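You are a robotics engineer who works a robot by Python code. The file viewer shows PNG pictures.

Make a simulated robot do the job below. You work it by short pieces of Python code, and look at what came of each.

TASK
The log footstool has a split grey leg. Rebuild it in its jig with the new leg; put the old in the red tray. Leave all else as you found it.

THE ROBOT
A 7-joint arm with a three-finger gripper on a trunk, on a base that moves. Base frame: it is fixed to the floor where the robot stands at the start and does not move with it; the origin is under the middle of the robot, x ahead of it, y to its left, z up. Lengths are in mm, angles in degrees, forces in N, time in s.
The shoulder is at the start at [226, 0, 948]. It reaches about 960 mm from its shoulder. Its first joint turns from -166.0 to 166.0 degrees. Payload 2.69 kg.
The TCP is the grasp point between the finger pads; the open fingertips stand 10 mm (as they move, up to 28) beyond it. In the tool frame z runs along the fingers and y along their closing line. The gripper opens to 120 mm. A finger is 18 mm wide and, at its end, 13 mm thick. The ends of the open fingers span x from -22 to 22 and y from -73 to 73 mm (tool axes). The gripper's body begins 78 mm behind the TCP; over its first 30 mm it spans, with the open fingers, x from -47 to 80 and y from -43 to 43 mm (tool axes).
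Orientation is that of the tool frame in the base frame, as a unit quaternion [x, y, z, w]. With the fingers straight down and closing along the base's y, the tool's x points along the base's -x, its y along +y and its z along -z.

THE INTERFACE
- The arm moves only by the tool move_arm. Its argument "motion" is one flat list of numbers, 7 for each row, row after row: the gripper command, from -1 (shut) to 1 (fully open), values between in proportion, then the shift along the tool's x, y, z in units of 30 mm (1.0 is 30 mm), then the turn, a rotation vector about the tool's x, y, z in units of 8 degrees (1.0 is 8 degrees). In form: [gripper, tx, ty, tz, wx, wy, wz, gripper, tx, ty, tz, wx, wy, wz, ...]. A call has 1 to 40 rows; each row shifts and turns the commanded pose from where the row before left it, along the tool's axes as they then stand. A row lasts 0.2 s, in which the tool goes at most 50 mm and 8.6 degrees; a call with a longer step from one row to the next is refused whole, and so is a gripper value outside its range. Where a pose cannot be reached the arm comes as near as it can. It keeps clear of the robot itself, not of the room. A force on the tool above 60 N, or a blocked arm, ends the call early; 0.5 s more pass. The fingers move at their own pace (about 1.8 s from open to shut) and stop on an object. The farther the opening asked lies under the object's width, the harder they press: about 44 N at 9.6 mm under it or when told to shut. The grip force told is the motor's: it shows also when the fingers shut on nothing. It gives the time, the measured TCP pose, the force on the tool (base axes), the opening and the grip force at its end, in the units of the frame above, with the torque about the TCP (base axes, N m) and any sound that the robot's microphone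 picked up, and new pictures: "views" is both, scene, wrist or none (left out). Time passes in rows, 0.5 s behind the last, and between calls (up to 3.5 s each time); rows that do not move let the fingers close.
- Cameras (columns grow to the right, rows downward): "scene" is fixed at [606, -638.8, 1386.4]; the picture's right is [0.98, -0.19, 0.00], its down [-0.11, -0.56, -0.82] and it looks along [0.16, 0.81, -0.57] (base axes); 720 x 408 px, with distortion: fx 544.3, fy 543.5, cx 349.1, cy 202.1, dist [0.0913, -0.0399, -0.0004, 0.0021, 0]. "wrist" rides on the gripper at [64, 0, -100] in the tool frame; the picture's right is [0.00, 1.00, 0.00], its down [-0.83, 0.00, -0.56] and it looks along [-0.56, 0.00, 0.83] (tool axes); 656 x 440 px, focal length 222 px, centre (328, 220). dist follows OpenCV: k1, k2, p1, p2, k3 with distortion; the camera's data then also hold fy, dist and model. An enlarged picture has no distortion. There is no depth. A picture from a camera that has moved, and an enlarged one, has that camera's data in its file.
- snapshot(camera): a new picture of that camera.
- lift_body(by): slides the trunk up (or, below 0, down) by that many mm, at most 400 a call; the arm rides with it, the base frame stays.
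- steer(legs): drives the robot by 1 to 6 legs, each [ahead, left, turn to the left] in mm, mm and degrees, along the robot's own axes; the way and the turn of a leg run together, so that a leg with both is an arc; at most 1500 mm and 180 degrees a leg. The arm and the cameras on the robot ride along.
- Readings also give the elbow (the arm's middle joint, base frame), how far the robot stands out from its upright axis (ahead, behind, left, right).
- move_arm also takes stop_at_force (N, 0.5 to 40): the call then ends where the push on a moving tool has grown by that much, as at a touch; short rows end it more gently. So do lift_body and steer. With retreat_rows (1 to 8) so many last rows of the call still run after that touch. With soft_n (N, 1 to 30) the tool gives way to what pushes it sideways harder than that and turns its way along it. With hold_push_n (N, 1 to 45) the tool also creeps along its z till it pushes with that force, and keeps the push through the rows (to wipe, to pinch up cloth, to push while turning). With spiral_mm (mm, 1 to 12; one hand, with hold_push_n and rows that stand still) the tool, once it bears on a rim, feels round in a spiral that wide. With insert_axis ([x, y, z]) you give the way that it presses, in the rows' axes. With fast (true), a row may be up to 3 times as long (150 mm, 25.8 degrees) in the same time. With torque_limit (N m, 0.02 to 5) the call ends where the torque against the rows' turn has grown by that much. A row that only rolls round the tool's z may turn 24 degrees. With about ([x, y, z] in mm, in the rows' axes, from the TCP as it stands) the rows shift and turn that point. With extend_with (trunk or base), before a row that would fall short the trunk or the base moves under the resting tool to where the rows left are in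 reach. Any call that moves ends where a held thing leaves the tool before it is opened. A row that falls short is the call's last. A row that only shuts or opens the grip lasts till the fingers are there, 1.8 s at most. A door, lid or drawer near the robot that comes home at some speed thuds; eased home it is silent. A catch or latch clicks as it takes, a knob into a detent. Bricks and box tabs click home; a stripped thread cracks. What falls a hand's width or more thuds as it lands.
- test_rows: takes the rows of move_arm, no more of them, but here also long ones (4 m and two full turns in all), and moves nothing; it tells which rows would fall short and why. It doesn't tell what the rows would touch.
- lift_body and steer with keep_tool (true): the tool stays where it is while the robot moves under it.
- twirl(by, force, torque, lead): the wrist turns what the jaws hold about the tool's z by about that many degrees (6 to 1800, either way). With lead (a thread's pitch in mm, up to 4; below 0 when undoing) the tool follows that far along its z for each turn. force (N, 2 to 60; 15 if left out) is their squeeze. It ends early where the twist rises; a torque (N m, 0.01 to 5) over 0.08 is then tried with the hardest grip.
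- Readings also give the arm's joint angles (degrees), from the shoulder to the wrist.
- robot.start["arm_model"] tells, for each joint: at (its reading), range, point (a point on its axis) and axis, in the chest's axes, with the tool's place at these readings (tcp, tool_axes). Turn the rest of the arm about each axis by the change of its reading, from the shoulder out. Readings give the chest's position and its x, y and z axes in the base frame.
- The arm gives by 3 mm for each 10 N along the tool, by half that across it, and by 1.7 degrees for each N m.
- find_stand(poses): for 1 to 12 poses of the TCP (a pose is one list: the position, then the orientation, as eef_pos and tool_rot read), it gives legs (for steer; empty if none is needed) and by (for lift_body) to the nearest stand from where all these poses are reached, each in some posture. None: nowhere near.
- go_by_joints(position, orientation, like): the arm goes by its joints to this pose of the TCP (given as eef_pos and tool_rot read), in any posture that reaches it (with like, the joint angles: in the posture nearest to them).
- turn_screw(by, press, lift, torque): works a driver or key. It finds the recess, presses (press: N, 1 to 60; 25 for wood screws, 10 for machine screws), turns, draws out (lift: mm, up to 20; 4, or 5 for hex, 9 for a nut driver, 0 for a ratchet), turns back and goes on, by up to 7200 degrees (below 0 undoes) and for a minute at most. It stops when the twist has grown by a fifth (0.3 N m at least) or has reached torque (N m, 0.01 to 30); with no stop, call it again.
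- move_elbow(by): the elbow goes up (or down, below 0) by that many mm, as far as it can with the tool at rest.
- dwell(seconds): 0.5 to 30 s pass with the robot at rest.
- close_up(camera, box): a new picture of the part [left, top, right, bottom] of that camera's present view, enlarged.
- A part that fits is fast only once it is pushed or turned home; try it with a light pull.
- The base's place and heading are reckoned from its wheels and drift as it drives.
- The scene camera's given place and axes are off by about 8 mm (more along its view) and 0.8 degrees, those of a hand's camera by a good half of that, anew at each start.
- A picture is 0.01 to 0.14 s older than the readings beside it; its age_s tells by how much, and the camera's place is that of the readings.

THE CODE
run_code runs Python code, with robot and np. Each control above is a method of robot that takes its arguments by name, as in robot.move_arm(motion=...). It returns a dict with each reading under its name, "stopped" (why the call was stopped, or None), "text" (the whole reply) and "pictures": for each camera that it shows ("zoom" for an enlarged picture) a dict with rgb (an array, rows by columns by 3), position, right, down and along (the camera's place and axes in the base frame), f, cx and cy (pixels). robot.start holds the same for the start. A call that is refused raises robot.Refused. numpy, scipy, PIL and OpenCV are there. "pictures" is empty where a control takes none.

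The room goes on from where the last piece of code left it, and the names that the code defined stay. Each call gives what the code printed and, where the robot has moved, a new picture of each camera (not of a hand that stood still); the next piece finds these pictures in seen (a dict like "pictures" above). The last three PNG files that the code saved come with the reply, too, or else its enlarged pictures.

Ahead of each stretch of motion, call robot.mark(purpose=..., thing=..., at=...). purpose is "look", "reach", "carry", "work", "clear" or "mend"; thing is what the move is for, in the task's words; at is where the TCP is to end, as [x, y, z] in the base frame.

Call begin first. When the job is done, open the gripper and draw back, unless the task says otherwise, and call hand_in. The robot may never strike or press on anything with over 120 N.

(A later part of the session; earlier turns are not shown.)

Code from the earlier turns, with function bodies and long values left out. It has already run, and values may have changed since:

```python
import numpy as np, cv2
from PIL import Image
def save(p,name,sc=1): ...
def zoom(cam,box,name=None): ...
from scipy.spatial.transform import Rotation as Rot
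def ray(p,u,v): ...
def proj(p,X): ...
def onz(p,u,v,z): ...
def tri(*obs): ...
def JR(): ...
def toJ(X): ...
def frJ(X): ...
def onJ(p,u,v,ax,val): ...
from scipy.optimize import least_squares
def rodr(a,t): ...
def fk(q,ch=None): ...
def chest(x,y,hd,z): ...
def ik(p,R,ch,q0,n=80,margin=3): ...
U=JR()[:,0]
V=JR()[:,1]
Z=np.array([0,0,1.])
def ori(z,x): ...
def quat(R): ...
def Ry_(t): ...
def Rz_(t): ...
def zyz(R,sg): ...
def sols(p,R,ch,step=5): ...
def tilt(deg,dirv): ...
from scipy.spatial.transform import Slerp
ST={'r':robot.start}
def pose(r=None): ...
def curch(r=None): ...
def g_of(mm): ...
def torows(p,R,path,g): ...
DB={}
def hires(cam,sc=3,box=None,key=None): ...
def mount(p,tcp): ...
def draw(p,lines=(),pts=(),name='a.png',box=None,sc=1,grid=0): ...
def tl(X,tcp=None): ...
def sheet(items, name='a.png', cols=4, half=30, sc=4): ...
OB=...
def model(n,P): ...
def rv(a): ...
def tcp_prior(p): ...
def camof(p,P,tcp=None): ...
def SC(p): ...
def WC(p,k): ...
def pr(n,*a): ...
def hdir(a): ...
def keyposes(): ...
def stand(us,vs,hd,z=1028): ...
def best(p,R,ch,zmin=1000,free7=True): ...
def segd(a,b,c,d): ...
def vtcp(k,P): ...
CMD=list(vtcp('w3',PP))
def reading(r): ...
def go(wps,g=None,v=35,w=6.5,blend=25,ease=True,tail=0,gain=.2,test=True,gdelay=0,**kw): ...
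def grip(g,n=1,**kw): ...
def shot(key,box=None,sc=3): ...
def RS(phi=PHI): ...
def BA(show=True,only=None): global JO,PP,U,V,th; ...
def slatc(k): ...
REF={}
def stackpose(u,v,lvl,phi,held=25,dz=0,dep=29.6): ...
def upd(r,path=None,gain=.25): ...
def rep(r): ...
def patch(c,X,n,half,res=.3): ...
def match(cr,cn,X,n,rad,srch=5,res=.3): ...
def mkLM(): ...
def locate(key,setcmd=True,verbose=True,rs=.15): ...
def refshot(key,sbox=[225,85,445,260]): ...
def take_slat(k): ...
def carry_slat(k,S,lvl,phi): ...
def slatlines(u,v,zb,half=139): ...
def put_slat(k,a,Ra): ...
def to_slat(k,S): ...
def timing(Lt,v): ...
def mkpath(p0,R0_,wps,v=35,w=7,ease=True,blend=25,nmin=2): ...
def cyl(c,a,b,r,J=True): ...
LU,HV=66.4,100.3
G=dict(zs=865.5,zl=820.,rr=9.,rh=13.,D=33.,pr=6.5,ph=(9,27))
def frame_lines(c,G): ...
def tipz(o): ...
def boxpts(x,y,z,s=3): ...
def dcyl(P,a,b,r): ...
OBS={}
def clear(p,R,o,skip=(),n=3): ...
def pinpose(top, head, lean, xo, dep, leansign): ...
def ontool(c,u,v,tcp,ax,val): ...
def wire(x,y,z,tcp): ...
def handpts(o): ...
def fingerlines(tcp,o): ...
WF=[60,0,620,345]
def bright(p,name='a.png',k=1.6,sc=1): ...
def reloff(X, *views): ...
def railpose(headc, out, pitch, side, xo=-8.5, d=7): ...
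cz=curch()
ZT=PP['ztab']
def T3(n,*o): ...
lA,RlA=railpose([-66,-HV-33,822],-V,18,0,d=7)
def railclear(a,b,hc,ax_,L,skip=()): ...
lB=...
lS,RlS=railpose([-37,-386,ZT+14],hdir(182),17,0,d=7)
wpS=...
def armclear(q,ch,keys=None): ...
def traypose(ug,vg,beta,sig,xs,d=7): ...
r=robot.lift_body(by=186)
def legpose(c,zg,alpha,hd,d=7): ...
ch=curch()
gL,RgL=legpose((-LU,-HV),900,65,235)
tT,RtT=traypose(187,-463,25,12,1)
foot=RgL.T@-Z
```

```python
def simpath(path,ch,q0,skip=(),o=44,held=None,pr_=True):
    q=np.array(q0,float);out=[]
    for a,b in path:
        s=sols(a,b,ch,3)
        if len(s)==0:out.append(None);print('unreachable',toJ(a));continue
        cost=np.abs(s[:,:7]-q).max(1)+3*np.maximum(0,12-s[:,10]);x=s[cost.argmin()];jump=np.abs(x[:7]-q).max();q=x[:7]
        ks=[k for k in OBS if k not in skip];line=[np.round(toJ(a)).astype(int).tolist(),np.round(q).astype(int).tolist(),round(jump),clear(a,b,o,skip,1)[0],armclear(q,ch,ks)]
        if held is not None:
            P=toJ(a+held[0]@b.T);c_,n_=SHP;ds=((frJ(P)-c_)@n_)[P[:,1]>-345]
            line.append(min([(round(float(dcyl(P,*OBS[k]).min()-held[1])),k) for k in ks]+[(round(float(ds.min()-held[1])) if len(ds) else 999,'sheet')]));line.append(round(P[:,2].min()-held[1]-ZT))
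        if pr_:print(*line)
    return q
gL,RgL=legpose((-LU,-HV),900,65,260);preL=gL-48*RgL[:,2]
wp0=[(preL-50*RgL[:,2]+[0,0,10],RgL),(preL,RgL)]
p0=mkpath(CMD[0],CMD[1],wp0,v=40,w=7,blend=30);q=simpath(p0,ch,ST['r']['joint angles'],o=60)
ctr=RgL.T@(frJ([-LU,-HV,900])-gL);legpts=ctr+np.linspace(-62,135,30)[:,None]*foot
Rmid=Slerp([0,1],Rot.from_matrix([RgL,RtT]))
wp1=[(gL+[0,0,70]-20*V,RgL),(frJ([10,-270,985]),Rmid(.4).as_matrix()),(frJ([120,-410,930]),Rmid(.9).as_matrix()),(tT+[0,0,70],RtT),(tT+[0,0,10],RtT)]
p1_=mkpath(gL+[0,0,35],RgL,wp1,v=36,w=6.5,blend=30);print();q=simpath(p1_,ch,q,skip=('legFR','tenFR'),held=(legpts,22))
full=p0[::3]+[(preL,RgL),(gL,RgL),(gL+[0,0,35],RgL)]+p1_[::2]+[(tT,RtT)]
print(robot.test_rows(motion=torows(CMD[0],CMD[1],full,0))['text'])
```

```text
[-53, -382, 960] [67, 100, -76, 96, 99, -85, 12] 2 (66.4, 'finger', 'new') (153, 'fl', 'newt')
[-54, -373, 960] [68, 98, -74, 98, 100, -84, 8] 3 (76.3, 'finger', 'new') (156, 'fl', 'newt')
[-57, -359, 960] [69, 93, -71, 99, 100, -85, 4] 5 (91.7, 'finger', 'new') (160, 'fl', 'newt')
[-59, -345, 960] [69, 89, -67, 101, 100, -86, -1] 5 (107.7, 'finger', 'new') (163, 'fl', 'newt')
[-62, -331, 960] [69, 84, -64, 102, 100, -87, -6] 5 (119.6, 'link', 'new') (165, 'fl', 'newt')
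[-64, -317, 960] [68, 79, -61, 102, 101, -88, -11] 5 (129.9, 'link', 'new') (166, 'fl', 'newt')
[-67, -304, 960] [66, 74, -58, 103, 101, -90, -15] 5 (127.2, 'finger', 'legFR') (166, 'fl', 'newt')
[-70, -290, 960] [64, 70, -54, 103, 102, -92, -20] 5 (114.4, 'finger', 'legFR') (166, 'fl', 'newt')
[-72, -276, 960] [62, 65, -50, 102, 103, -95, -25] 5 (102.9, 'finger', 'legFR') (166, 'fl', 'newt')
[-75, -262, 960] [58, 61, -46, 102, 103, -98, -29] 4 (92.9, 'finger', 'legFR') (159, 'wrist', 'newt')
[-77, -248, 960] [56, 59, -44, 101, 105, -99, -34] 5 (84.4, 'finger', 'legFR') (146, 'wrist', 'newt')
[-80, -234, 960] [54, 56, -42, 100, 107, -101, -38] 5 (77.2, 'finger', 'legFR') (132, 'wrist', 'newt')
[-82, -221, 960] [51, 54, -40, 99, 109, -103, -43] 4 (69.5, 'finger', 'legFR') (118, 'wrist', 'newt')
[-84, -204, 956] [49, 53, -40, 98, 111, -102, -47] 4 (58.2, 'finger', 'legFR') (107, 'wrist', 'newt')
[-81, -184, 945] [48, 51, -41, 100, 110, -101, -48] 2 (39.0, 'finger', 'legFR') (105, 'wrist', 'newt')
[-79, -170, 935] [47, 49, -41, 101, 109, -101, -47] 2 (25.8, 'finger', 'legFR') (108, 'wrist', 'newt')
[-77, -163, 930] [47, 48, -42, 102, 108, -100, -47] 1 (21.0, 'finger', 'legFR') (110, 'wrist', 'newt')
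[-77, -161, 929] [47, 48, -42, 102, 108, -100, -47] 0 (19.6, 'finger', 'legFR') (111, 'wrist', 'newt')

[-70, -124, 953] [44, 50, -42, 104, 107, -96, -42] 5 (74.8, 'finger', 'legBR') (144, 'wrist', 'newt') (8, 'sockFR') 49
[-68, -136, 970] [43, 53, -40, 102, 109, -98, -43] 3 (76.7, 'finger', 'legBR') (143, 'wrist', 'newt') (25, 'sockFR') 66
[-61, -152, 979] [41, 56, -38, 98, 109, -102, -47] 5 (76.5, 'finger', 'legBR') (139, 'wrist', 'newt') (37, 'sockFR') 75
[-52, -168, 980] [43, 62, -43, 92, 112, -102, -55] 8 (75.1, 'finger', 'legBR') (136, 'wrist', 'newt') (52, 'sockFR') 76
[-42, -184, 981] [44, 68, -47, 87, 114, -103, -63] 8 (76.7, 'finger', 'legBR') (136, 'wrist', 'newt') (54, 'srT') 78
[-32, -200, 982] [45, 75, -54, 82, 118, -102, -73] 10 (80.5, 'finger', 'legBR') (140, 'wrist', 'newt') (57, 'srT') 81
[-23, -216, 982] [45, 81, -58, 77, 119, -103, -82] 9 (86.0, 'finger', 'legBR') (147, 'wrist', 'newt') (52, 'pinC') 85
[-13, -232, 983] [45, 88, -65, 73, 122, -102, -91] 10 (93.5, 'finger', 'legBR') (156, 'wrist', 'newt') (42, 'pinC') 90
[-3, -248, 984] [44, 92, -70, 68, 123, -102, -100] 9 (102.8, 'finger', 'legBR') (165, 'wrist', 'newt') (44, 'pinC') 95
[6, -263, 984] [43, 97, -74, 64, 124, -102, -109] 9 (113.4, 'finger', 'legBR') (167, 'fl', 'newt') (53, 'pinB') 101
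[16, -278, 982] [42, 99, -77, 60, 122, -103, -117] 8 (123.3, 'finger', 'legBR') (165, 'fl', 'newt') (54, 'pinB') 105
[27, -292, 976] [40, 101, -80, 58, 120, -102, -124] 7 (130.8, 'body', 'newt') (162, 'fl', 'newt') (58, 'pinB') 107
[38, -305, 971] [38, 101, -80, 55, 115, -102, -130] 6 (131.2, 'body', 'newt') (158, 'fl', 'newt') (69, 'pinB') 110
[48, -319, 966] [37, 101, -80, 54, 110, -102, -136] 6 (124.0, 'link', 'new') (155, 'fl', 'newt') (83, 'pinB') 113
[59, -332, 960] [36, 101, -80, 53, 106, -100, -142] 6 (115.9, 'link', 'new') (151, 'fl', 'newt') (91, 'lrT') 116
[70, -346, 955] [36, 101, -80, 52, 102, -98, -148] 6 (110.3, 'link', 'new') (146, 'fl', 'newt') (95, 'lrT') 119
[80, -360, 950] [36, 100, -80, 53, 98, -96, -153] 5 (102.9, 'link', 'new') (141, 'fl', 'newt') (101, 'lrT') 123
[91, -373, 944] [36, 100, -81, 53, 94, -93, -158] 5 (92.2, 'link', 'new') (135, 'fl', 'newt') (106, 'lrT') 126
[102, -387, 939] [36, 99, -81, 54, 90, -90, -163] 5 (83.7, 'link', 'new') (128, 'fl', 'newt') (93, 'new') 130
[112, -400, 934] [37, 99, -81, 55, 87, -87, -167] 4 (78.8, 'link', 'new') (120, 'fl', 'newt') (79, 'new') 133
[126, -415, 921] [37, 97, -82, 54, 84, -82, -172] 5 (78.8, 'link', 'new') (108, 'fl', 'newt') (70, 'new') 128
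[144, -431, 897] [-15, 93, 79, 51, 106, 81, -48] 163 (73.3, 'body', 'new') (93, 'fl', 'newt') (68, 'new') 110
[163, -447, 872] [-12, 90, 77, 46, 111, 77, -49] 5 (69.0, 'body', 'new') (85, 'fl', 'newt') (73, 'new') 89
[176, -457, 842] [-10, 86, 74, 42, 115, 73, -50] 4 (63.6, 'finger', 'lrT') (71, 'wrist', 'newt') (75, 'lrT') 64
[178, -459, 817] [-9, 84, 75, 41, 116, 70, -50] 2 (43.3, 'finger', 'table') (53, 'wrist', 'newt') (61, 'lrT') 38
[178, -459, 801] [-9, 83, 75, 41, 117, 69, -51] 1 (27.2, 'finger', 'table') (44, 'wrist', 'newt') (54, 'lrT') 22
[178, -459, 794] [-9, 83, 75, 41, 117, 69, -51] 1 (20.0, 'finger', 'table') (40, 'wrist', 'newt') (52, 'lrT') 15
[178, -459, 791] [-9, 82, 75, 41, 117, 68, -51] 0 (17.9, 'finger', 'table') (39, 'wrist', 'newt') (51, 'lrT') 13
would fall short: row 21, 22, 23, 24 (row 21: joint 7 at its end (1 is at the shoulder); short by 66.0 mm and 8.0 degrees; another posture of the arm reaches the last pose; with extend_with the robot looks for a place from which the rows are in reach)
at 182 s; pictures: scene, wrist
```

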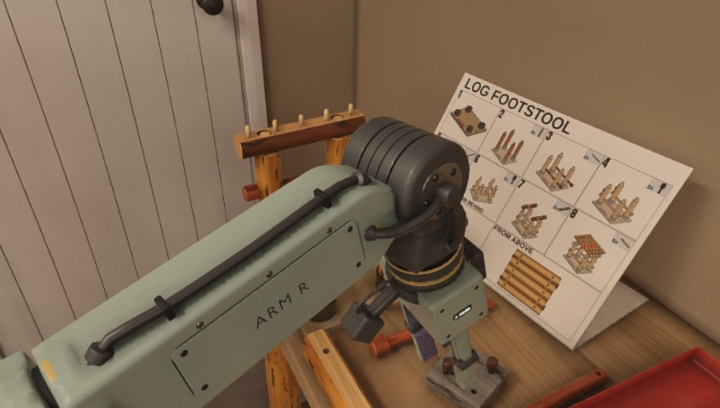

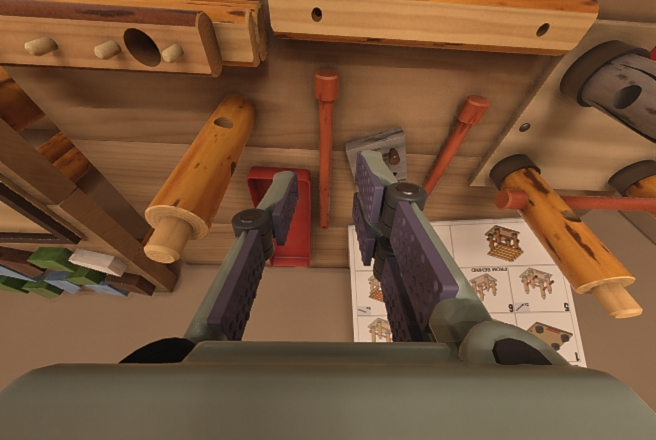

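```python
def legpose(c,zg,alpha,hd,d=7):
    R=ori(tilt(alpha,-hdir(hd)),-hdir(hd));return frJ([c[0],c[1],zg])-R[:,2]*(27.3-d),R
gL,RgL=legpose((-LU,-HV),900,65,262);preL=gL-48*RgL[:,2];tT,RtT=traypose(187,-463,25,12,-1)
foot=RgL.T@-Z;print(RtT@foot@JR())
Rm0=ori(tilt(42,-hdir(235)),hdir(140))
wp0=[(frJ([-80,-300,965]),Rm0),(preL-50*RgL[:,2]+[0,0,10],RgL),(preL,RgL)]
p0=mkpath(CMD[0],CMD[1],wp0,v=40,w=7.5,blend=30);q=simpath(p0,ch,ST['r']['joint angles'],o=60)
ctr=RgL.T@(frJ([-LU,-HV,900])-gL);legpts=ctr+np.linspace(-62,135,30)[:,None]*foot
Rmid=Slerp([0,1],Rot.from_matrix([RgL,RtT]))
wp1=[(gL+[0,0,70]-20*V,RgL),(frJ([10,-270,975]),Rmid(.4).as_matrix()),(frJ([120,-410,920]),Rmid(.9).as_matrix()),(tT+[0,0,70],RtT),(tT+[0,0,10],RtT)]
p1_=mkpath(gL+[0,0,35],RgL,wp1,v=40,w=7.2,blend=30);print();q=simpath(p1_,ch,q,skip=('legFR','tenFR'),held=(legpts,22))
full=p0[::3]+[(preL,RgL),(gL,RgL),(gL+[0,0,35],RgL)]+p1_[::2]+[(tT,RtT)]
print(robot.test_rows(motion=torows(CMD[0],CMD[1],full,0))['text'])
Image.new('RGB',(8,8)).save('a.png')
```

```text
[1. 0. 0.]
[-53, -383, 960] [67, 101, -76, 95, 100, -86, 14] 2 (66.5, 'finger', 'new') (152, 'fl', 'newt')
[-55, -375, 960] [67, 101, -76, 95, 103, -85, 17] 3 (76.5, 'finger', 'new') (153, 'fl', 'newt')
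[-59, -364, 961] [68, 101, -77, 94, 108, -84, 22] 5 (91.4, 'finger', 'new') (155, 'fl', 'newt')
[-63, -353, 962] [69, 101, -77, 95, 112, -82, 26] 5 (106.3, 'finger', 'new') (156, 'fl', 'newt')
[-66, -342, 962] [70, 101, -78, 95, 117, -80, 30] 4 (118.9, 'link', 'new') (158, 'fl', 'newt')
[-70, -331, 963] [72, 100, -78, 96, 121, -77, 34] 4 (131.1, 'link', 'new') (160, 'fl', 'newt')
[-74, -319, 964] [73, 100, -79, 98, 125, -74, 38] 4 (135.8, 'finger', 'stM2') (162, 'fl', 'newt')
[-77, -308, 964] [75, 99, -79, 100, 128, -71, 42] 4 (134.9, 'finger', 'legFR') (165, 'fl', 'newt')
[-80, -298, 965] [76, 99, -80, 101, 131, -69, 47] 5 (127.2, 'finger', 'legFR') (167, 'fl', 'newt')
[-80, -288, 964] [75, 101, -82, 99, 136, -69, 51] 5 (120.5, 'finger', 'legFR') (166, 'fl', 'newt')
[-80, -279, 964] [73, 103, -85, 98, 141, -70, 54] 5 (114.1, 'finger', 'legFR') (164, 'fl', 'newt')
[-80, -270, 963] [72, 105, -88, 97, 146, -70, 58] 5 (108.0, 'finger', 'legFR') (162, 'fl', 'newt')
[-81, -261, 963] [71, 107, -91, 96, 151, -70, 61] 5 (102.1, 'finger', 'legFR') (152, 'wrist', 'newt')
[-81, -252, 962] [70, 104, -89, 95, 151, -72, 68] 7 (95.5, 'finger', 'legFR') (142, 'wrist', 'newt')
[-81, -243, 962] [69, 101, -88, 94, 151, -74, 75] 7 (88.9, 'finger', 'legFR') (132, 'wrist', 'newt')
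[-81, -234, 961] [68, 98, -87, 94, 151, -75, 82] 7 (82.4, 'finger', 'legFR') (122, 'wrist', 'newt')
[-81, -225, 961] [68, 95, -86, 94, 152, -75, 90] 7 (76.0, 'finger', 'legFR') (113, 'wrist', 'newt')
[-81, -216, 961] [67, 92, -85, 94, 152, -75, 97] 7 (69.7, 'finger', 'legFR') (105, 'wrist', 'newt')
[-81, -203, 956] [67, 89, -84, 96, 151, -75, 103] 7 (58.4, 'finger', 'legFR') (100, 'wrist', 'newt')
[-78, -184, 945] [66, 87, -85, 98, 149, -72, 105] 3 (38.9, 'finger', 'legFR') (101, 'wrist', 'newt')
[-76, -170, 935] [66, 86, -85, 99, 148, -70, 106] 2 (25.8, 'finger', 'legFR') (104, 'wrist', 'newt')
[-75, -164, 930] [65, 86, -85, 100, 147, -69, 107] 1 (21.0, 'finger', 'legFR') (107, 'wrist', 'newt')
[-75, -162, 929] [65, 85, -85, 100, 147, -69, 107] 0 (19.6, 'finger', 'legFR') (107, 'wrist', 'newt')

[-69, -124, 953] [63, 88, -84, 103, 148, -64, 111] 4 (75.0, 'finger', 'legBR') (140, 'wrist', 'newt') (9, 'sockFR') 50
[-67, -137, 971] [62, 90, -83, 100, 149, -67, 110] 3 (76.6, 'finger', 'legBR') (139, 'wrist', 'newt') (26, 'sockFR') 67
[-59, -155, 978] [60, 91, -82, 95, 149, -73, 106] 6 (75.4, 'finger', 'legBR') (133, 'wrist', 'newt') (37, 'sockFR') 74
[-49, -172, 978] [57, 93, -81, 90, 146, -79, 101] 6 (74.1, 'finger', 'legBR') (130, 'wrist', 'newt') (55, 'sockFR') 73
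[-39, -189, 977] [55, 94, -80, 84, 144, -84, 96] 6 (76.1, 'finger', 'legBR') (132, 'wrist', 'newt') (50, 'srT') 75
[-28, -206, 977] [52, 95, -80, 79, 141, -89, 90] 6 (80.3, 'finger', 'legBR') (137, 'wrist', 'newt') (55, 'srT') 77
[-18, -224, 976] [49, 95, -78, 74, 135, -94, 85] 6 (85.9, 'finger', 'legBR') (145, 'wrist', 'newt') (40, 'pinC') 80
[-7, -241, 976] [46, 95, -75, 69, 129, -99, 79] 6 (93.3, 'finger', 'legBR') (154, 'wrist', 'newt') (34, 'pinC') 85
[3, -258, 975] [43, 96, -75, 65, 125, -102, 72] 7 (103.0, 'finger', 'legBR') (162, 'fl', 'newt') (42, 'pinC') 90
[14, -274, 973] [42, 98, -77, 61, 122, -103, 64] 8 (113.3, 'finger', 'legBR') (159, 'fl', 'newt') (43, 'pinB') 94
[25, -289, 967] [40, 100, -80, 58, 120, -102, 56] 8 (123.5, 'finger', 'legBR') (156, 'fl', 'newt') (46, 'pinB') 97
[37, -304, 962] [38, 100, -80, 56, 115, -102, 49] 7 (127.5, 'body', 'newt') (153, 'fl', 'newt') (58, 'pinB') 99
[48, -319, 956] [37, 100, -80, 54, 110, -102, 43] 7 (120.5, 'body', 'newt') (149, 'fl', 'newt') (74, 'pinB') 102
[60, -333, 950] [36, 100, -80, 53, 105, -100, 37] 6 (115.4, 'link', 'new') (144, 'fl', 'newt') (81, 'lrT') 106
[71, -348, 944] [36, 100, -81, 53, 101, -98, 31] 6 (106.6, 'link', 'new') (139, 'fl', 'newt') (86, 'lrT') 109
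[83, -363, 939] [36, 99, -81, 53, 96, -95, 25] 5 (97.8, 'link', 'new') (134, 'fl', 'newt') (91, 'lrT') 113
[94, -377, 933] [36, 99, -81, 54, 92, -92, 20] 5 (89.9, 'link', 'new') (127, 'fl', 'newt') (98, 'lrT') 117
[106, -392, 927] [37, 98, -81, 55, 89, -88, 16] 5 (85.8, 'link', 'new') (119, 'fl', 'newt') (87, 'new') 121
[118, -407, 919] [37, 97, -82, 56, 85, -84, 11] 5 (79.7, 'body', 'newt') (110, 'fl', 'newt') (74, 'new') 122
[137, -424, 900] [36, 96, -83, 53, 82, -79, 5] 5 (58.9, 'body', 'new') (96, 'fl', 'newt') (67, 'new') 110
[159, -443, 875] [34, 94, -85, 47, 81, -73, -1] 6 (46.0, 'body', 'new') (85, 'fl', 'newt') (71, 'new') 91
[175, -456, 846] [32, 91, -84, 42, 77, -69, -6] 5 (39.6, 'body', 'new') (77, 'fl', 'new') (76, 'lrT') 66
[178, -459, 819] [31, 89, -85, 41, 77, -66, -7] 3 (39.6, 'body', 'new') (61, 'wrist', 'newt') (62, 'lrT') 40
[178, -459, 801] [31, 87, -86, 41, 76, -64, -7] 1 (22.5, 'finger', 'table') (51, 'wrist', 'newt') (54, 'lrT') 23
[178, -459, 794] [31, 87, -86, 41, 76, -64, -7] 1 (14.8, 'finger', 'table') (47, 'wrist', 'newt') (52, 'lrT') 15
[178, -459, 791] [31, 87, -86, 41, 76, -64, -7] 0 (12.5, 'finger', 'table') (46, 'wrist', 'newt') (51, 'lrT') 13
every row is in reach
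at 182 s; pictures: scene, wrist, a.png
```

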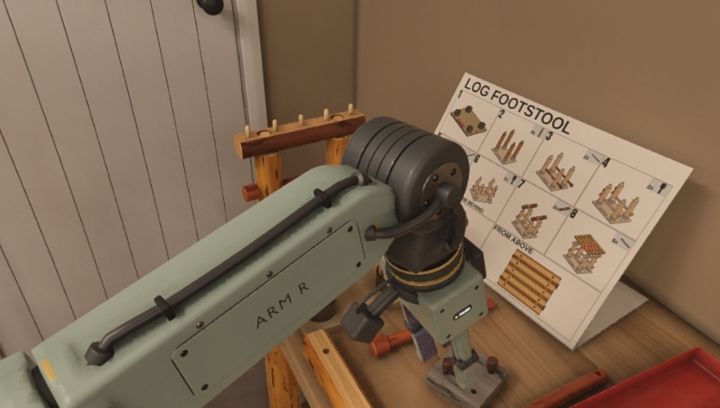

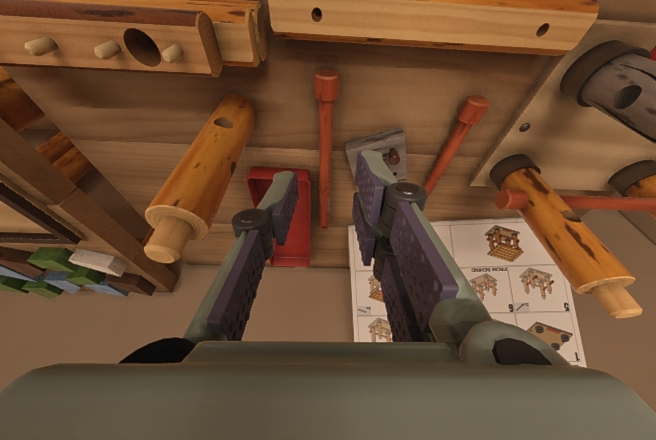

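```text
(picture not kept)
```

```python
robot.mark(purpose='reach',thing='split grey leg',at=gL.tolist())
r=go(wp0,g=g_of(58),v=40,w=7.5,blend=30,gain=0)
h=shot('olpre',WF);t=locate('olpre',False) or h['prior'];c=camof(h,PP,t);draw(c,frame_lines(c,G),name='a.png')
```

```text
t 186.6  J [ -75.4 -164.2  929.2] FJ [-0.9  0.7  0.2] T [-0.01, -0.01, 0.06] open 57.5 gf 0.1 q [64, 80, -81, 99, 141, -72, 111] elbJ [-450. -445.  971.]
   read-cmd (J axes) [-0.4 -2.6  0.3] rot [0.17, -0.08, -0.21]
no landmarks
at 187 s; pictures: scene, wrist, a.png
```

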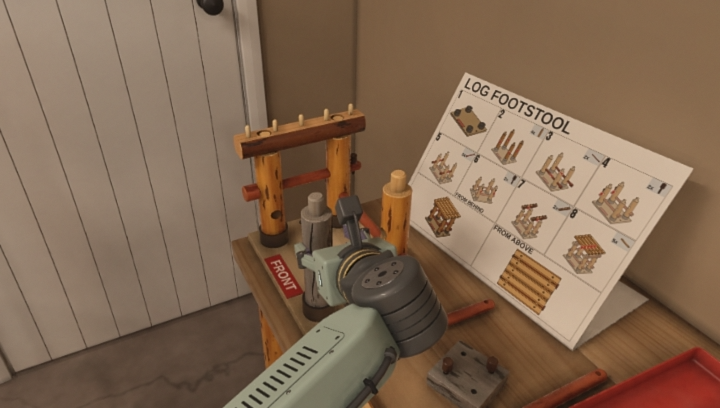

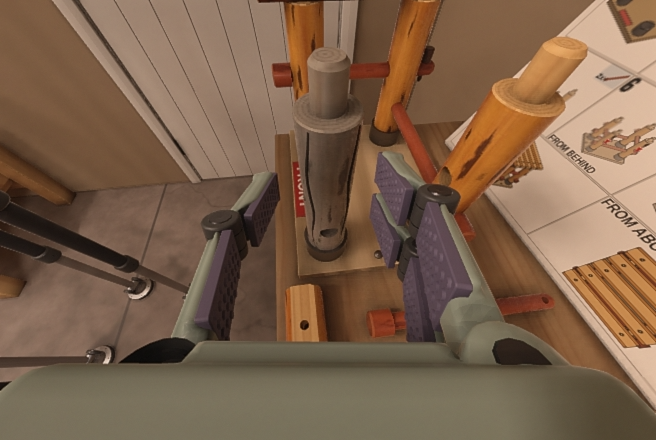

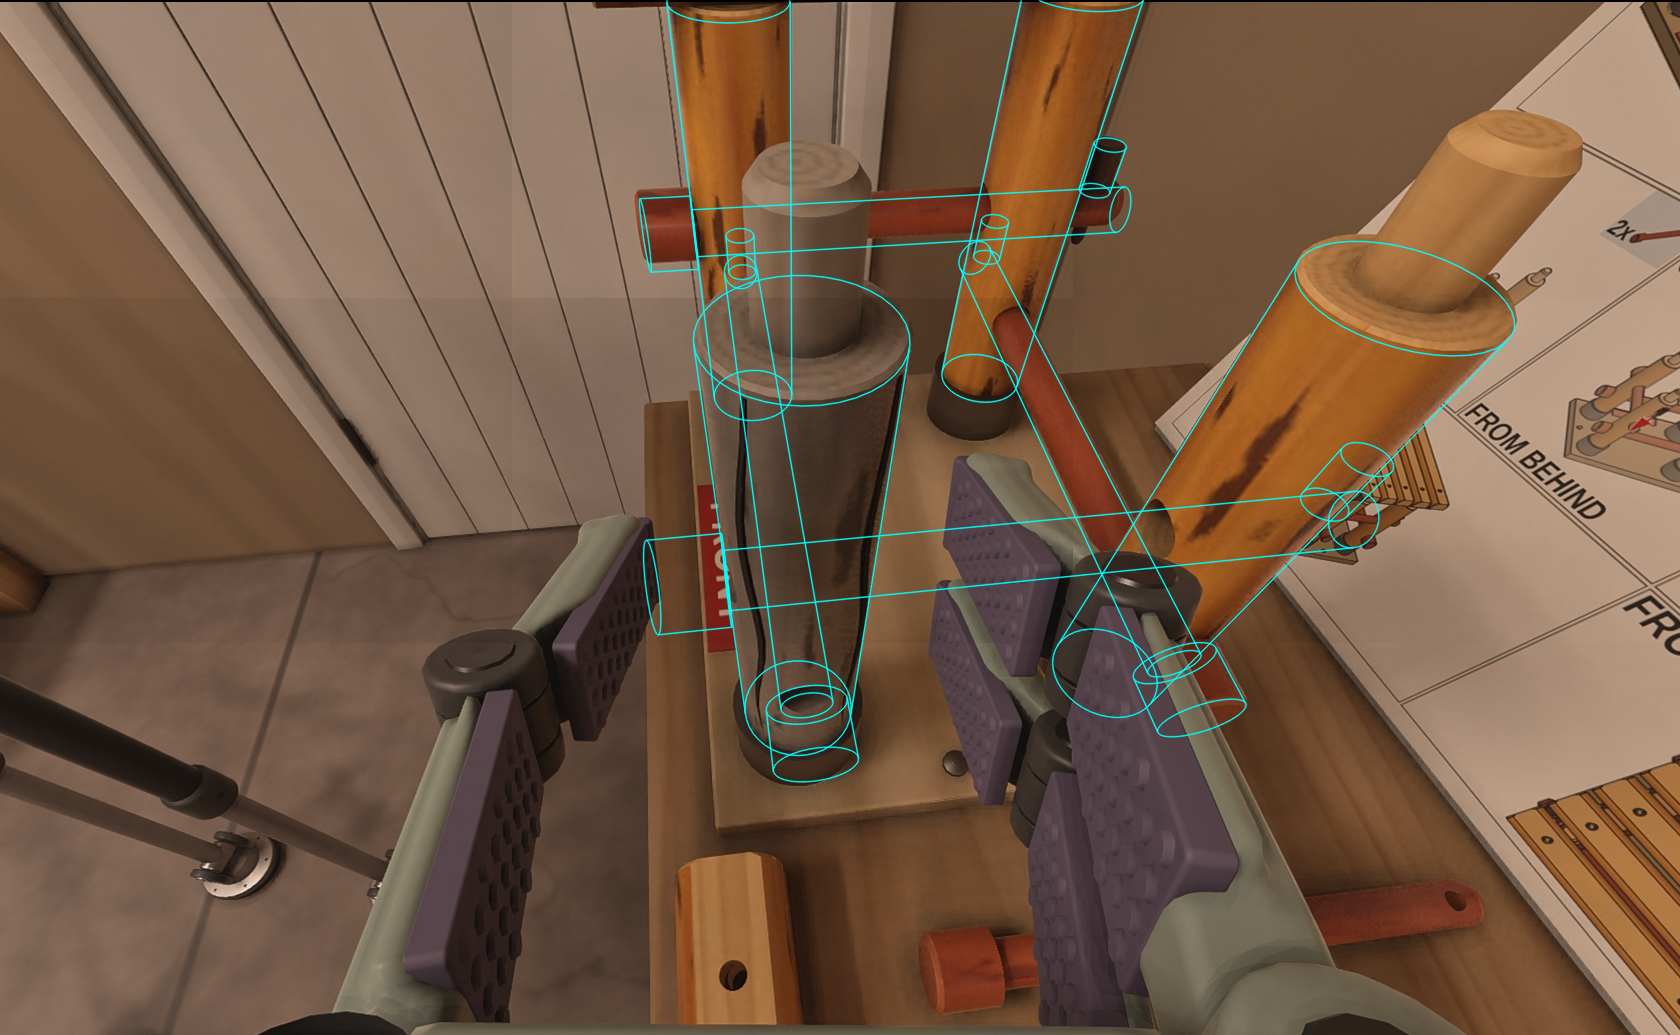

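```python
CMD[0]=t[0].copy()
r=go([(gL,RgL)],v=12,stop_at_force=5,gain=0)
if not r['stopped']:
    r=grip(g_of(33),1);shot('olgrip',WF)
    if r['opening']>41:
        robot.mark(purpose='carry',thing='split grey leg',at=(gL+[0,0,36]).tolist())
        r=go([(gL+[0,0,36],RgL)],v=8,stop_at_force=15,gain=0)
        h=shot('olup',WF);s=hires('scene',4,[270,170,400,340],'olupS');save(s,'b.png',1.5)
```

```text
t 189.0  J [ -69.6 -119.4  908.7] FJ [ 0.5  0.5 -1.3] T [-0.02, 0.03, -0.02] open 57.5 gf 0.0 q [62, 79, -84, 103, 139, -66, 112] elbJ [-438. -442.  963.]
   read-cmd (J axes) [-0.6 -0.9  0.1] rot [0.17, -0.08, -0.21]
t 190.0  J [ -69.6 -119.4  908.8] FJ [0.1 0.4 0.1] T [0.02, 0.01, -0.01] open 44.1 gf 37.9 q [62, 79, -84, 103, 139, -66, 112] elbJ [-438. -442.  963.]
    ['mean force: [-0.35, 0.03, 0.2]']
t 192.0  J [ -69.1 -120.7  944.3] FJ [-0.6 -0.8 -1.3] T [-0.04, -0.01, 0.05] open 44.1 gf 44.1 q [62, 82, -80, 103, 140, -67, 115] elbJ [-432. -443.  977.]
   read-cmd (J axes) [-0.1 -2.1 -0.3] rot [0.1, -0.24, -0.24]
at 192 s; pictures: scene, wrist, b.png
```

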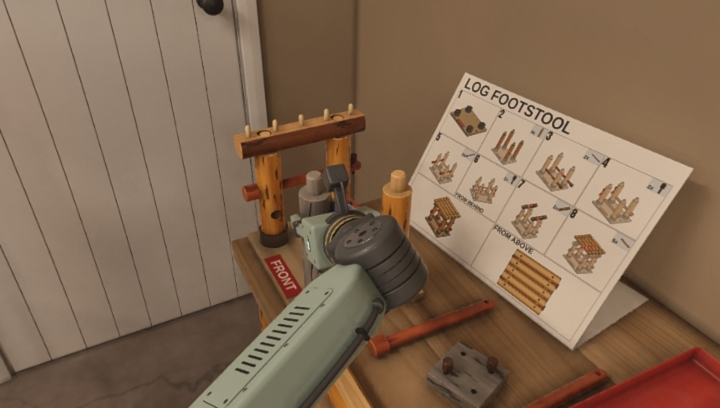

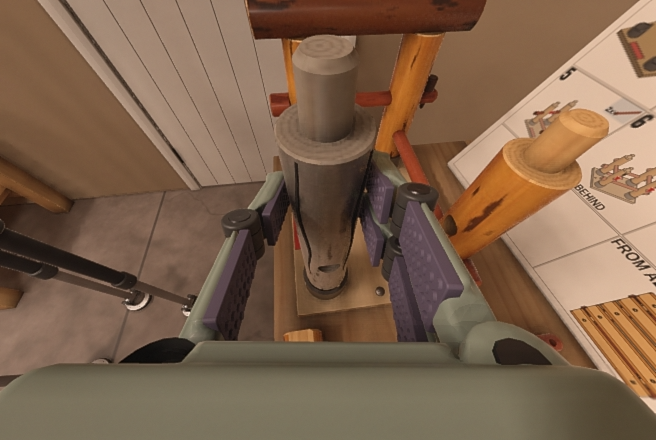

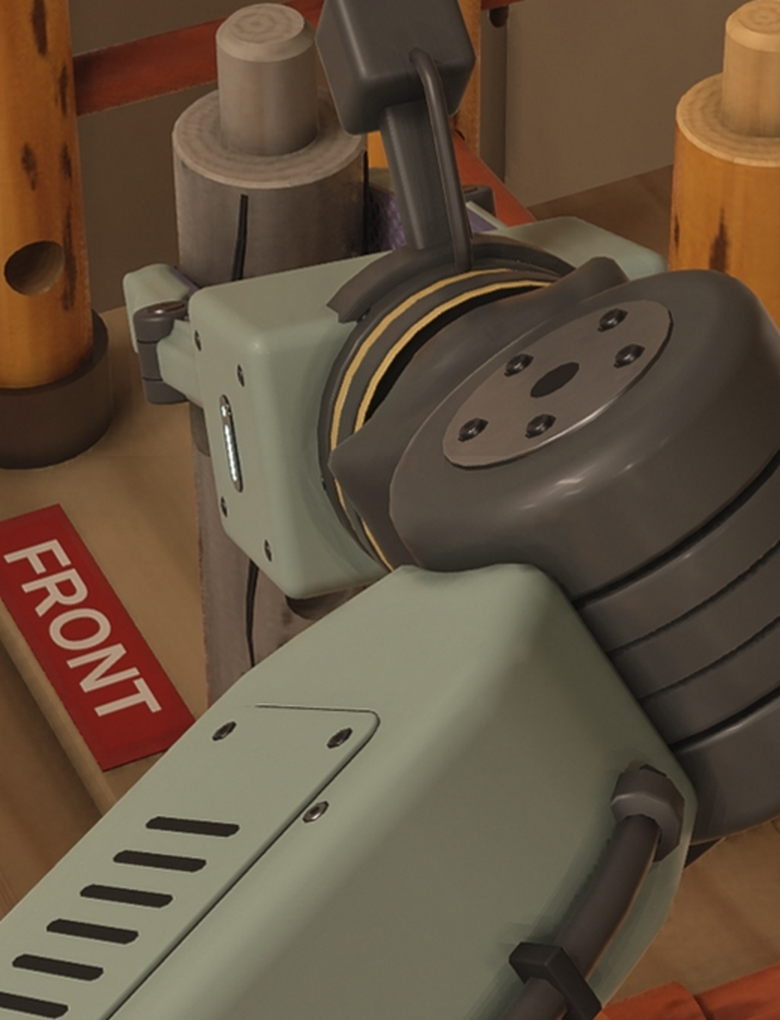

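```python
for k in('legFR','tenFR'):OBS.pop(k,0)
robot.mark(purpose='carry',thing='split grey leg',at=tT.tolist())
wp1[0]=(gL+[0,0,72]-10*V,RgL);wp1[-1]=(tT+[0,0,40],RtT);wp1[-2]=(tT+[0,0,80],RtT)
r=go(wp1,v=38,w=6.8,blend=30,gain=0)
h=shot('olhov',WF);t=locate('olhov',False) or h['prior'];c=camof(h,PP,t)
draw(c,[frJ([[95,-409,ZT+29],[381,-412,ZT+29],[381,-511,ZT+29],[95,-507,ZT+29],[95,-409,ZT+29]])],name='a.png')
```

```text
t 197.5  J [ 177.8 -461.4  820.3] FJ [-0.6 -0.3 -0.9] T [-0.01, 0.1, -0.03] open 44.1 gf 44.0 q [31, 90, -91, 40, 82, -63, -7] elbJ [-275. -339. 1027.]
   read-cmd (J axes) [-0.6 -2.2 -1.1] rot [-0.09, 0.12, -0.22]
no landmarks
at 198 s; pictures: scene, wrist, a.png
```

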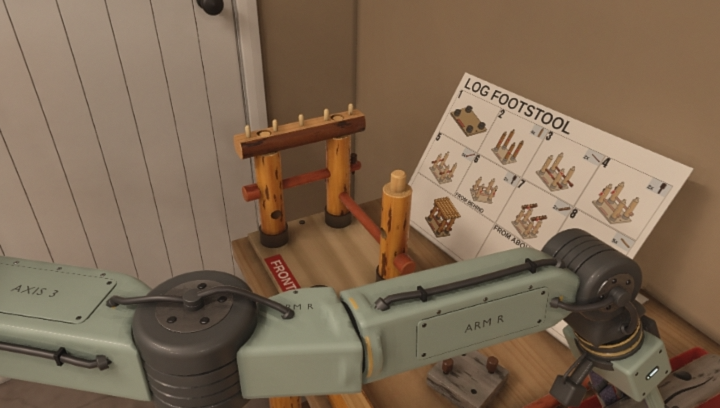

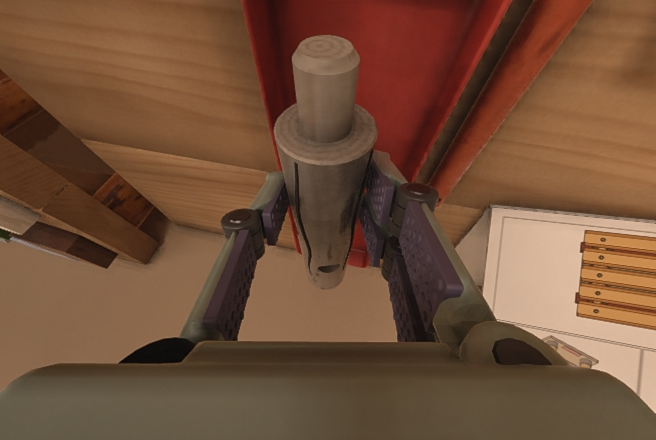

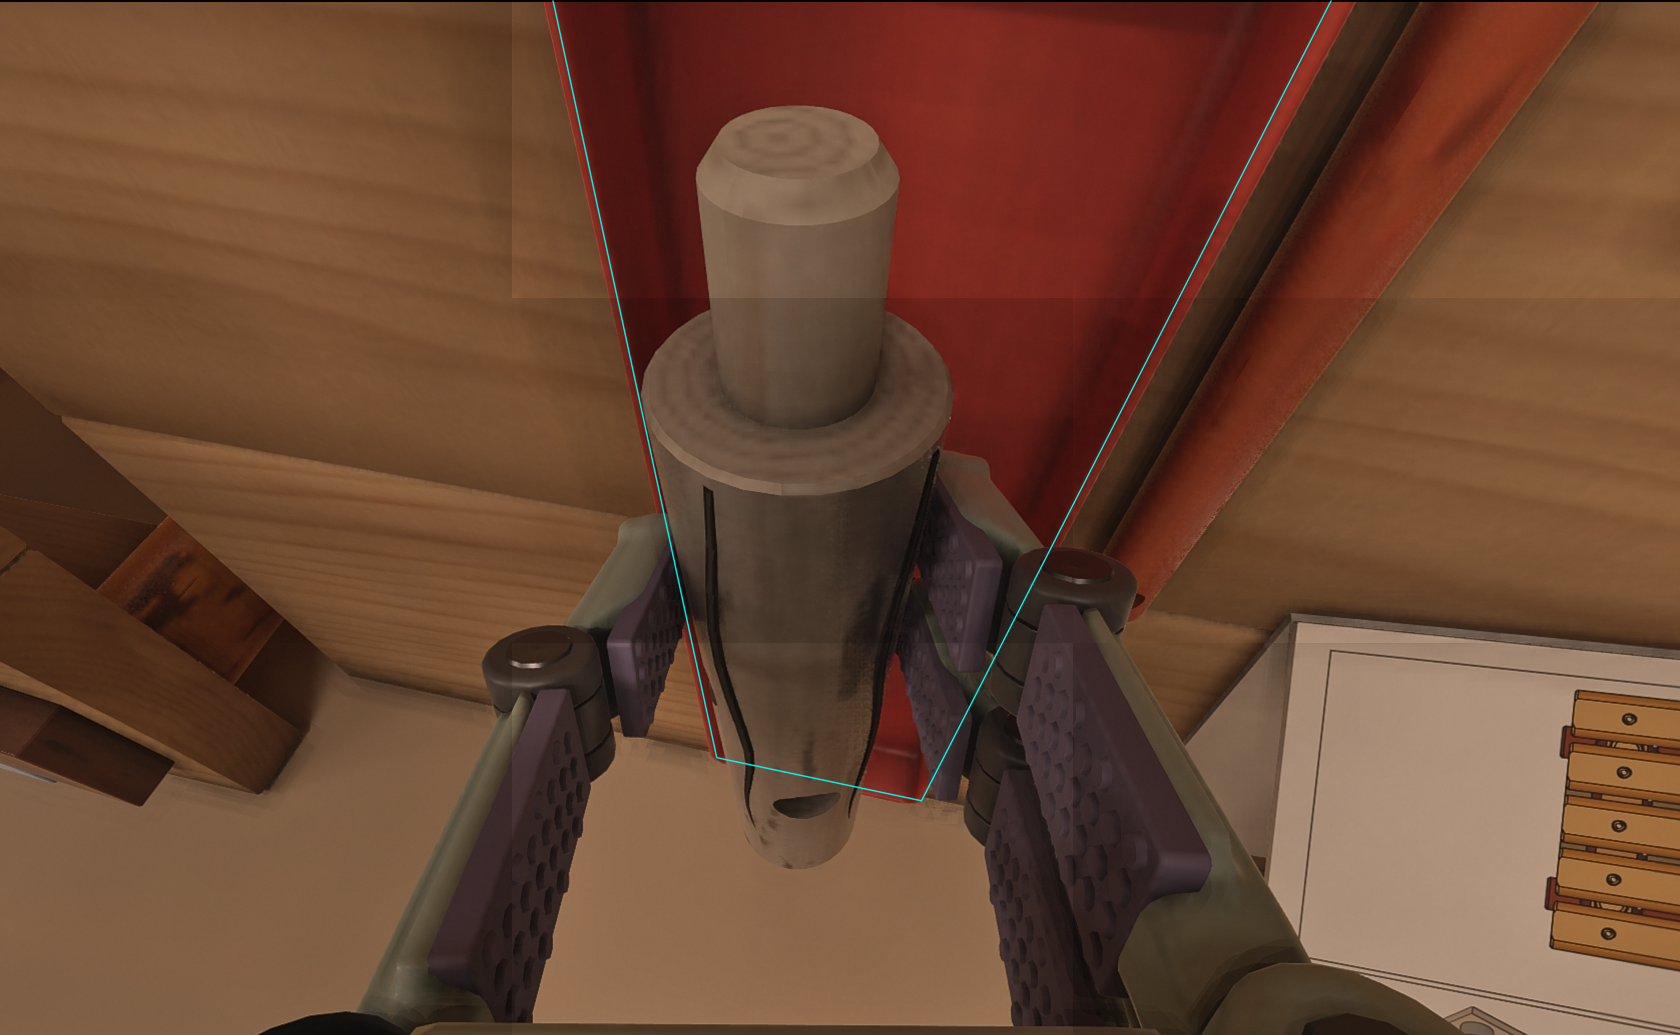

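```python
a=tT+3*V
r=go([(a+[0,0,25],RtT),(a+[0,0,8],RtT)],v=14,blend=5,stop_at_force=4,gain=0)
if not r['stopped']: r=go([(a-[0,0,6],RtT)],v=2.5,ease=False,stop_at_force=4,gain=0)
print(a[2],CMD[0][2])
if r['stopped'] and abs(a[2]-CMD[0][2])<6:
    robot.mark(purpose='clear',thing='split grey leg',at=(CMD[0]+[0,0,60]).tolist())
    grip(g_of(51),2)
h=shot('olput',WF);save(h,'a.png')
draw(DB['mid'],name='b.png',box=[200,230,650,830],sc=2)
```

```text
t 199.4  J [ 178.2 -457.3  786.2] FJ [ 0.2 -0.1 -1. ] T [-0.03, 0.09, -0.01] open 44.1 gf 44.0 q [31, 88, -92, 40, 80, -61, -6] elbJ [-275. -340. 1015.]
   read-cmd (J axes) [-0.2 -1.1 -3.2] rot [-0.09, 0.12, -0.22]
t 200.8 STOP:stopped in row 4: the force on the tool changed by as much a J [ 178.9 -458.5  784.1] FJ [ 0.6 -0.3  0.7] T [0.0, 0.07, 0.01] open 44.1 gf 44.0 q [30, 87, -91, 40, 80, -61, -6] elbJ [-274. -340. 1010.]
   read-cmd (J axes) [ 0.5 -2.3  0. ] rot [-0.1, 0.14, -0.2]
781.3619808076955 784.1
t 201.6  J [ 178.7 -458.6  784.5] FJ [0.2 0.1 1.3] T [0.02, 0.01, -0.01] open 50.7 gf 0.0 q [31, 87, -91, 40, 80, -61, -6] elbJ [-274. -340. 1010.]
    ['mean force: [0.41, -0.15, 0.97]']
at 202 s; pictures: scene, wrist, a.png, b.png
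```

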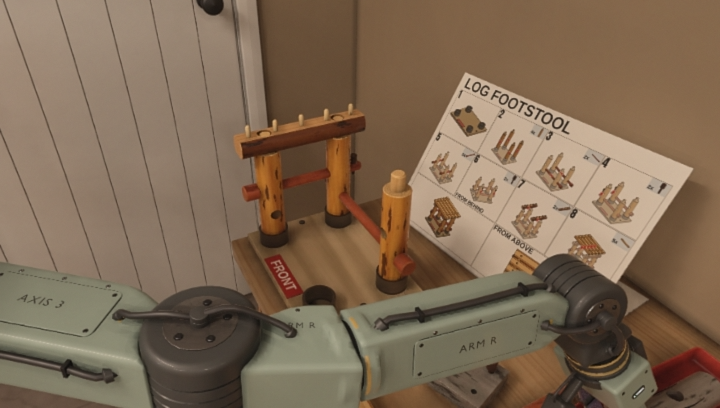

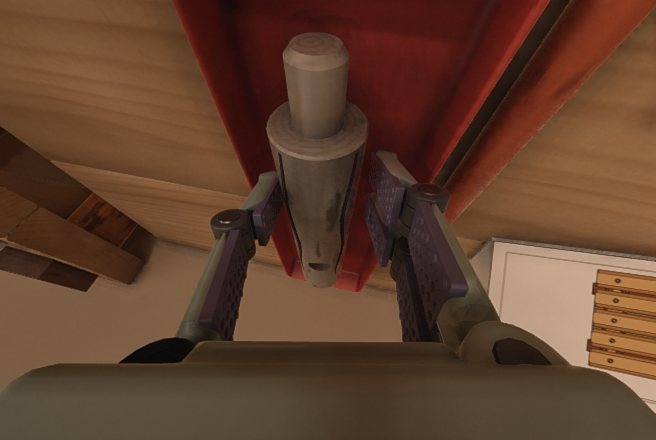

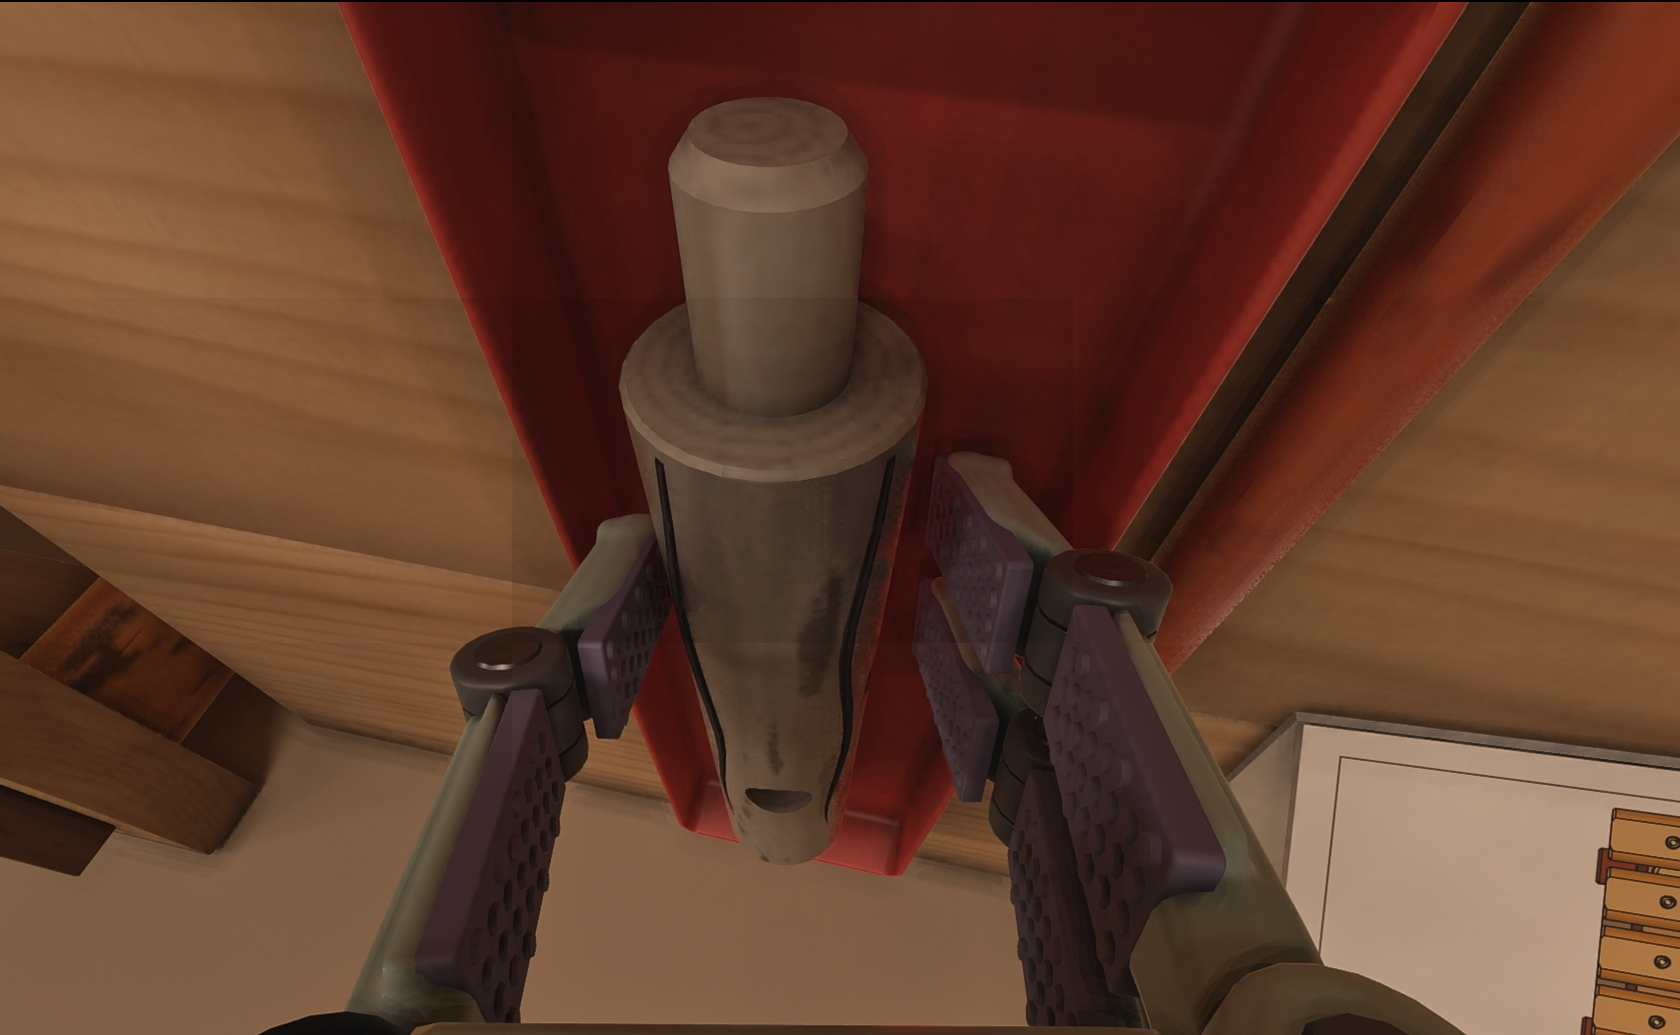

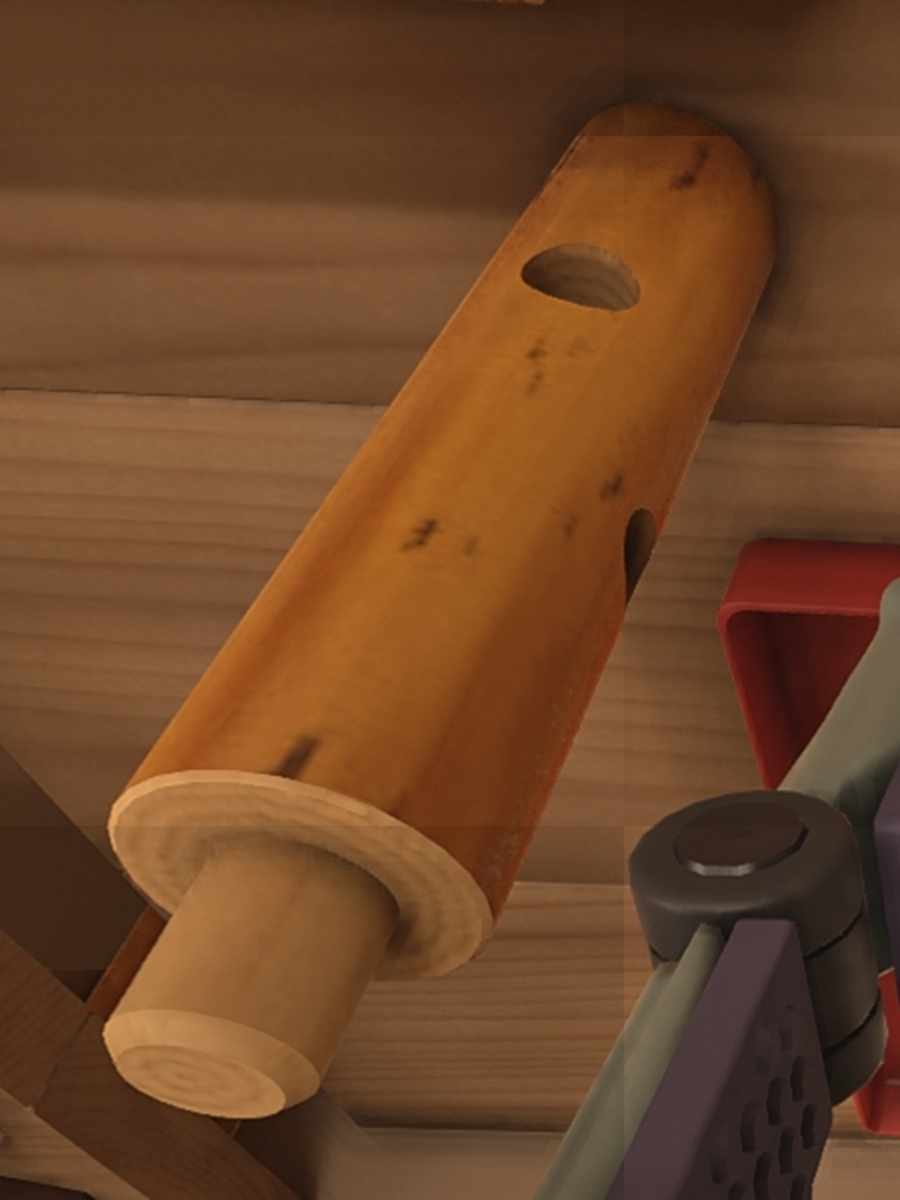

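```python
def holecurve(c,z,psi,r=10,R=22,n=120):
    t=np.linspace(0,2*np.pi,n);y=r*np.cos(t);x=np.sqrt(R*R-y*y);ca,sa=np.cos(np.radians(psi)),np.sin(np.radians(psi))
    return frJ(np.c_[c[0]+x*ca-y*sa,c[1]+x*sa+y*ca,z+r*np.sin(t)])
def curvedist(c,curve,pts):
    A=proj(c,curve);d=A[1:]-A[:-1];out=[]
    for p in pts:
        t=np.clip(((p-A[:-1])*d).sum(1)/((d*d).sum(1)+1e-9),0,1);E=p-(A[:-1]+t[:,None]*d);i=np.argmin((E*E).sum(1));out.append((E[i,0]*d[i,1]-E[i,1]*d[i,0])/np.linalg.norm(d[i]))
    return np.array(out)
def sildist(c,pts,a,d,R):
    out=[]
    for u_,v_ in pts:
        o,r_=ray(c,u_,v_);n=np.cross(r_,d);n/=np.linalg.norm(n);out.append(abs((a-o)@n)-R)
    return np.array(out)
m2=lambda L:np.array(L,float)/2+[200,230]-.25
VW={'mid':dict(sil=m2([(590,125),(400,385),(135,785),(777,245),(690,465),(505,900)]),lo=m2([(521,274),(545,248),(575,243),(620,258),(640,290),(615,311),(560,300)]),up=m2([(640,508),(626,535),(626,590)]),top=m2([(195,1082)])),
    'lrhov':dict(sil=np.array([(130,800),(10,1010),(462,660),(400,820),(330,1000)],float),lo=np.array([(141,872),(165,822),(225,799),(262,810),(275,838),(250,875),(190,897)],float))}
def fres(x):
    out=[x[5:]/1.]
    for i,(k,o) in enumerate(VW.items()):
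        t=DB[k].get('fit',DB[k]['prior']);c=camof(DB[k],PP,(t[0]+x[5+3*i:8+3*i],t[1]))
        out.append(sildist(c,o['sil'],frJ([x[0],x[1],800]),Z,22)*4);out.append(curvedist(c,holecurve(x[:2],x[3],x[2],x[4]),o['lo']))
        if 'up' in o:out.append(curvedist(c,holecurve(x[:2],x[3]+46,x[2]-90,x[4]),o['up']))
    return np.concatenate(out)
s=least_squares(fres,[6,-502,160,806,10]+[0]*6,loss='soft_l1');print(s.x,s.fun);NLf=s.x.copy()
c=camof(DB['mid'],PP,DB['mid']['fit']);print('top',onJ(c,*VW['mid']['top'][0],0,NLf[0]),onJ(c,*VW['mid']['top'][0],1,NLf[1]))
ims=[]
for k,box in(('w3',[420,660,660,900]),('lrput',[60,620,660,1020]),('bdown',[850,0,1410,200])):
    c=camof(DB[k],PP,vtcp(k,PP) if k in OB else DB[k]['prior']);L=cyl(c,[*NLf[:2],ZT],[*NLf[:2],ZT+190],22)+[holecurve(NLf[:2],NLf[3],NLf[2]+a,NLf[4]) for a in(0,)]+[holecurve(NLf[:2],NLf[3]+46,NLf[2]-90,NLf[4])]
    draw(c,L,name='%s.png'%'abc'[len(ims)],box=box,sc=3 if k=='w3' else 2);ims.append(0)
```

```text
[   4.3 -500.5  164.4  809.1    9.5   -0.3    0.5    0.4    0.3   -0.5
   -0.4] [-0.3  0.5  0.4  0.3 -0.5 -0.4 -0.8  3.1 -2.4 -5.  -0.1 -0.4  0.2 -1.
 -0.1 -0.1 -0.2 -1.  -0.7 -0.3  1.1  0.3  8.7 -3.9 -3.3  1.2  4.7  0.2
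 -2.   1.8  0.2 -0.7  1.6 -0.2]
top [   4.3 -501.7  958.1] [   2.8 -500.5  958.9]
at 202 s; pictures: a.png, b.png, c.png
```

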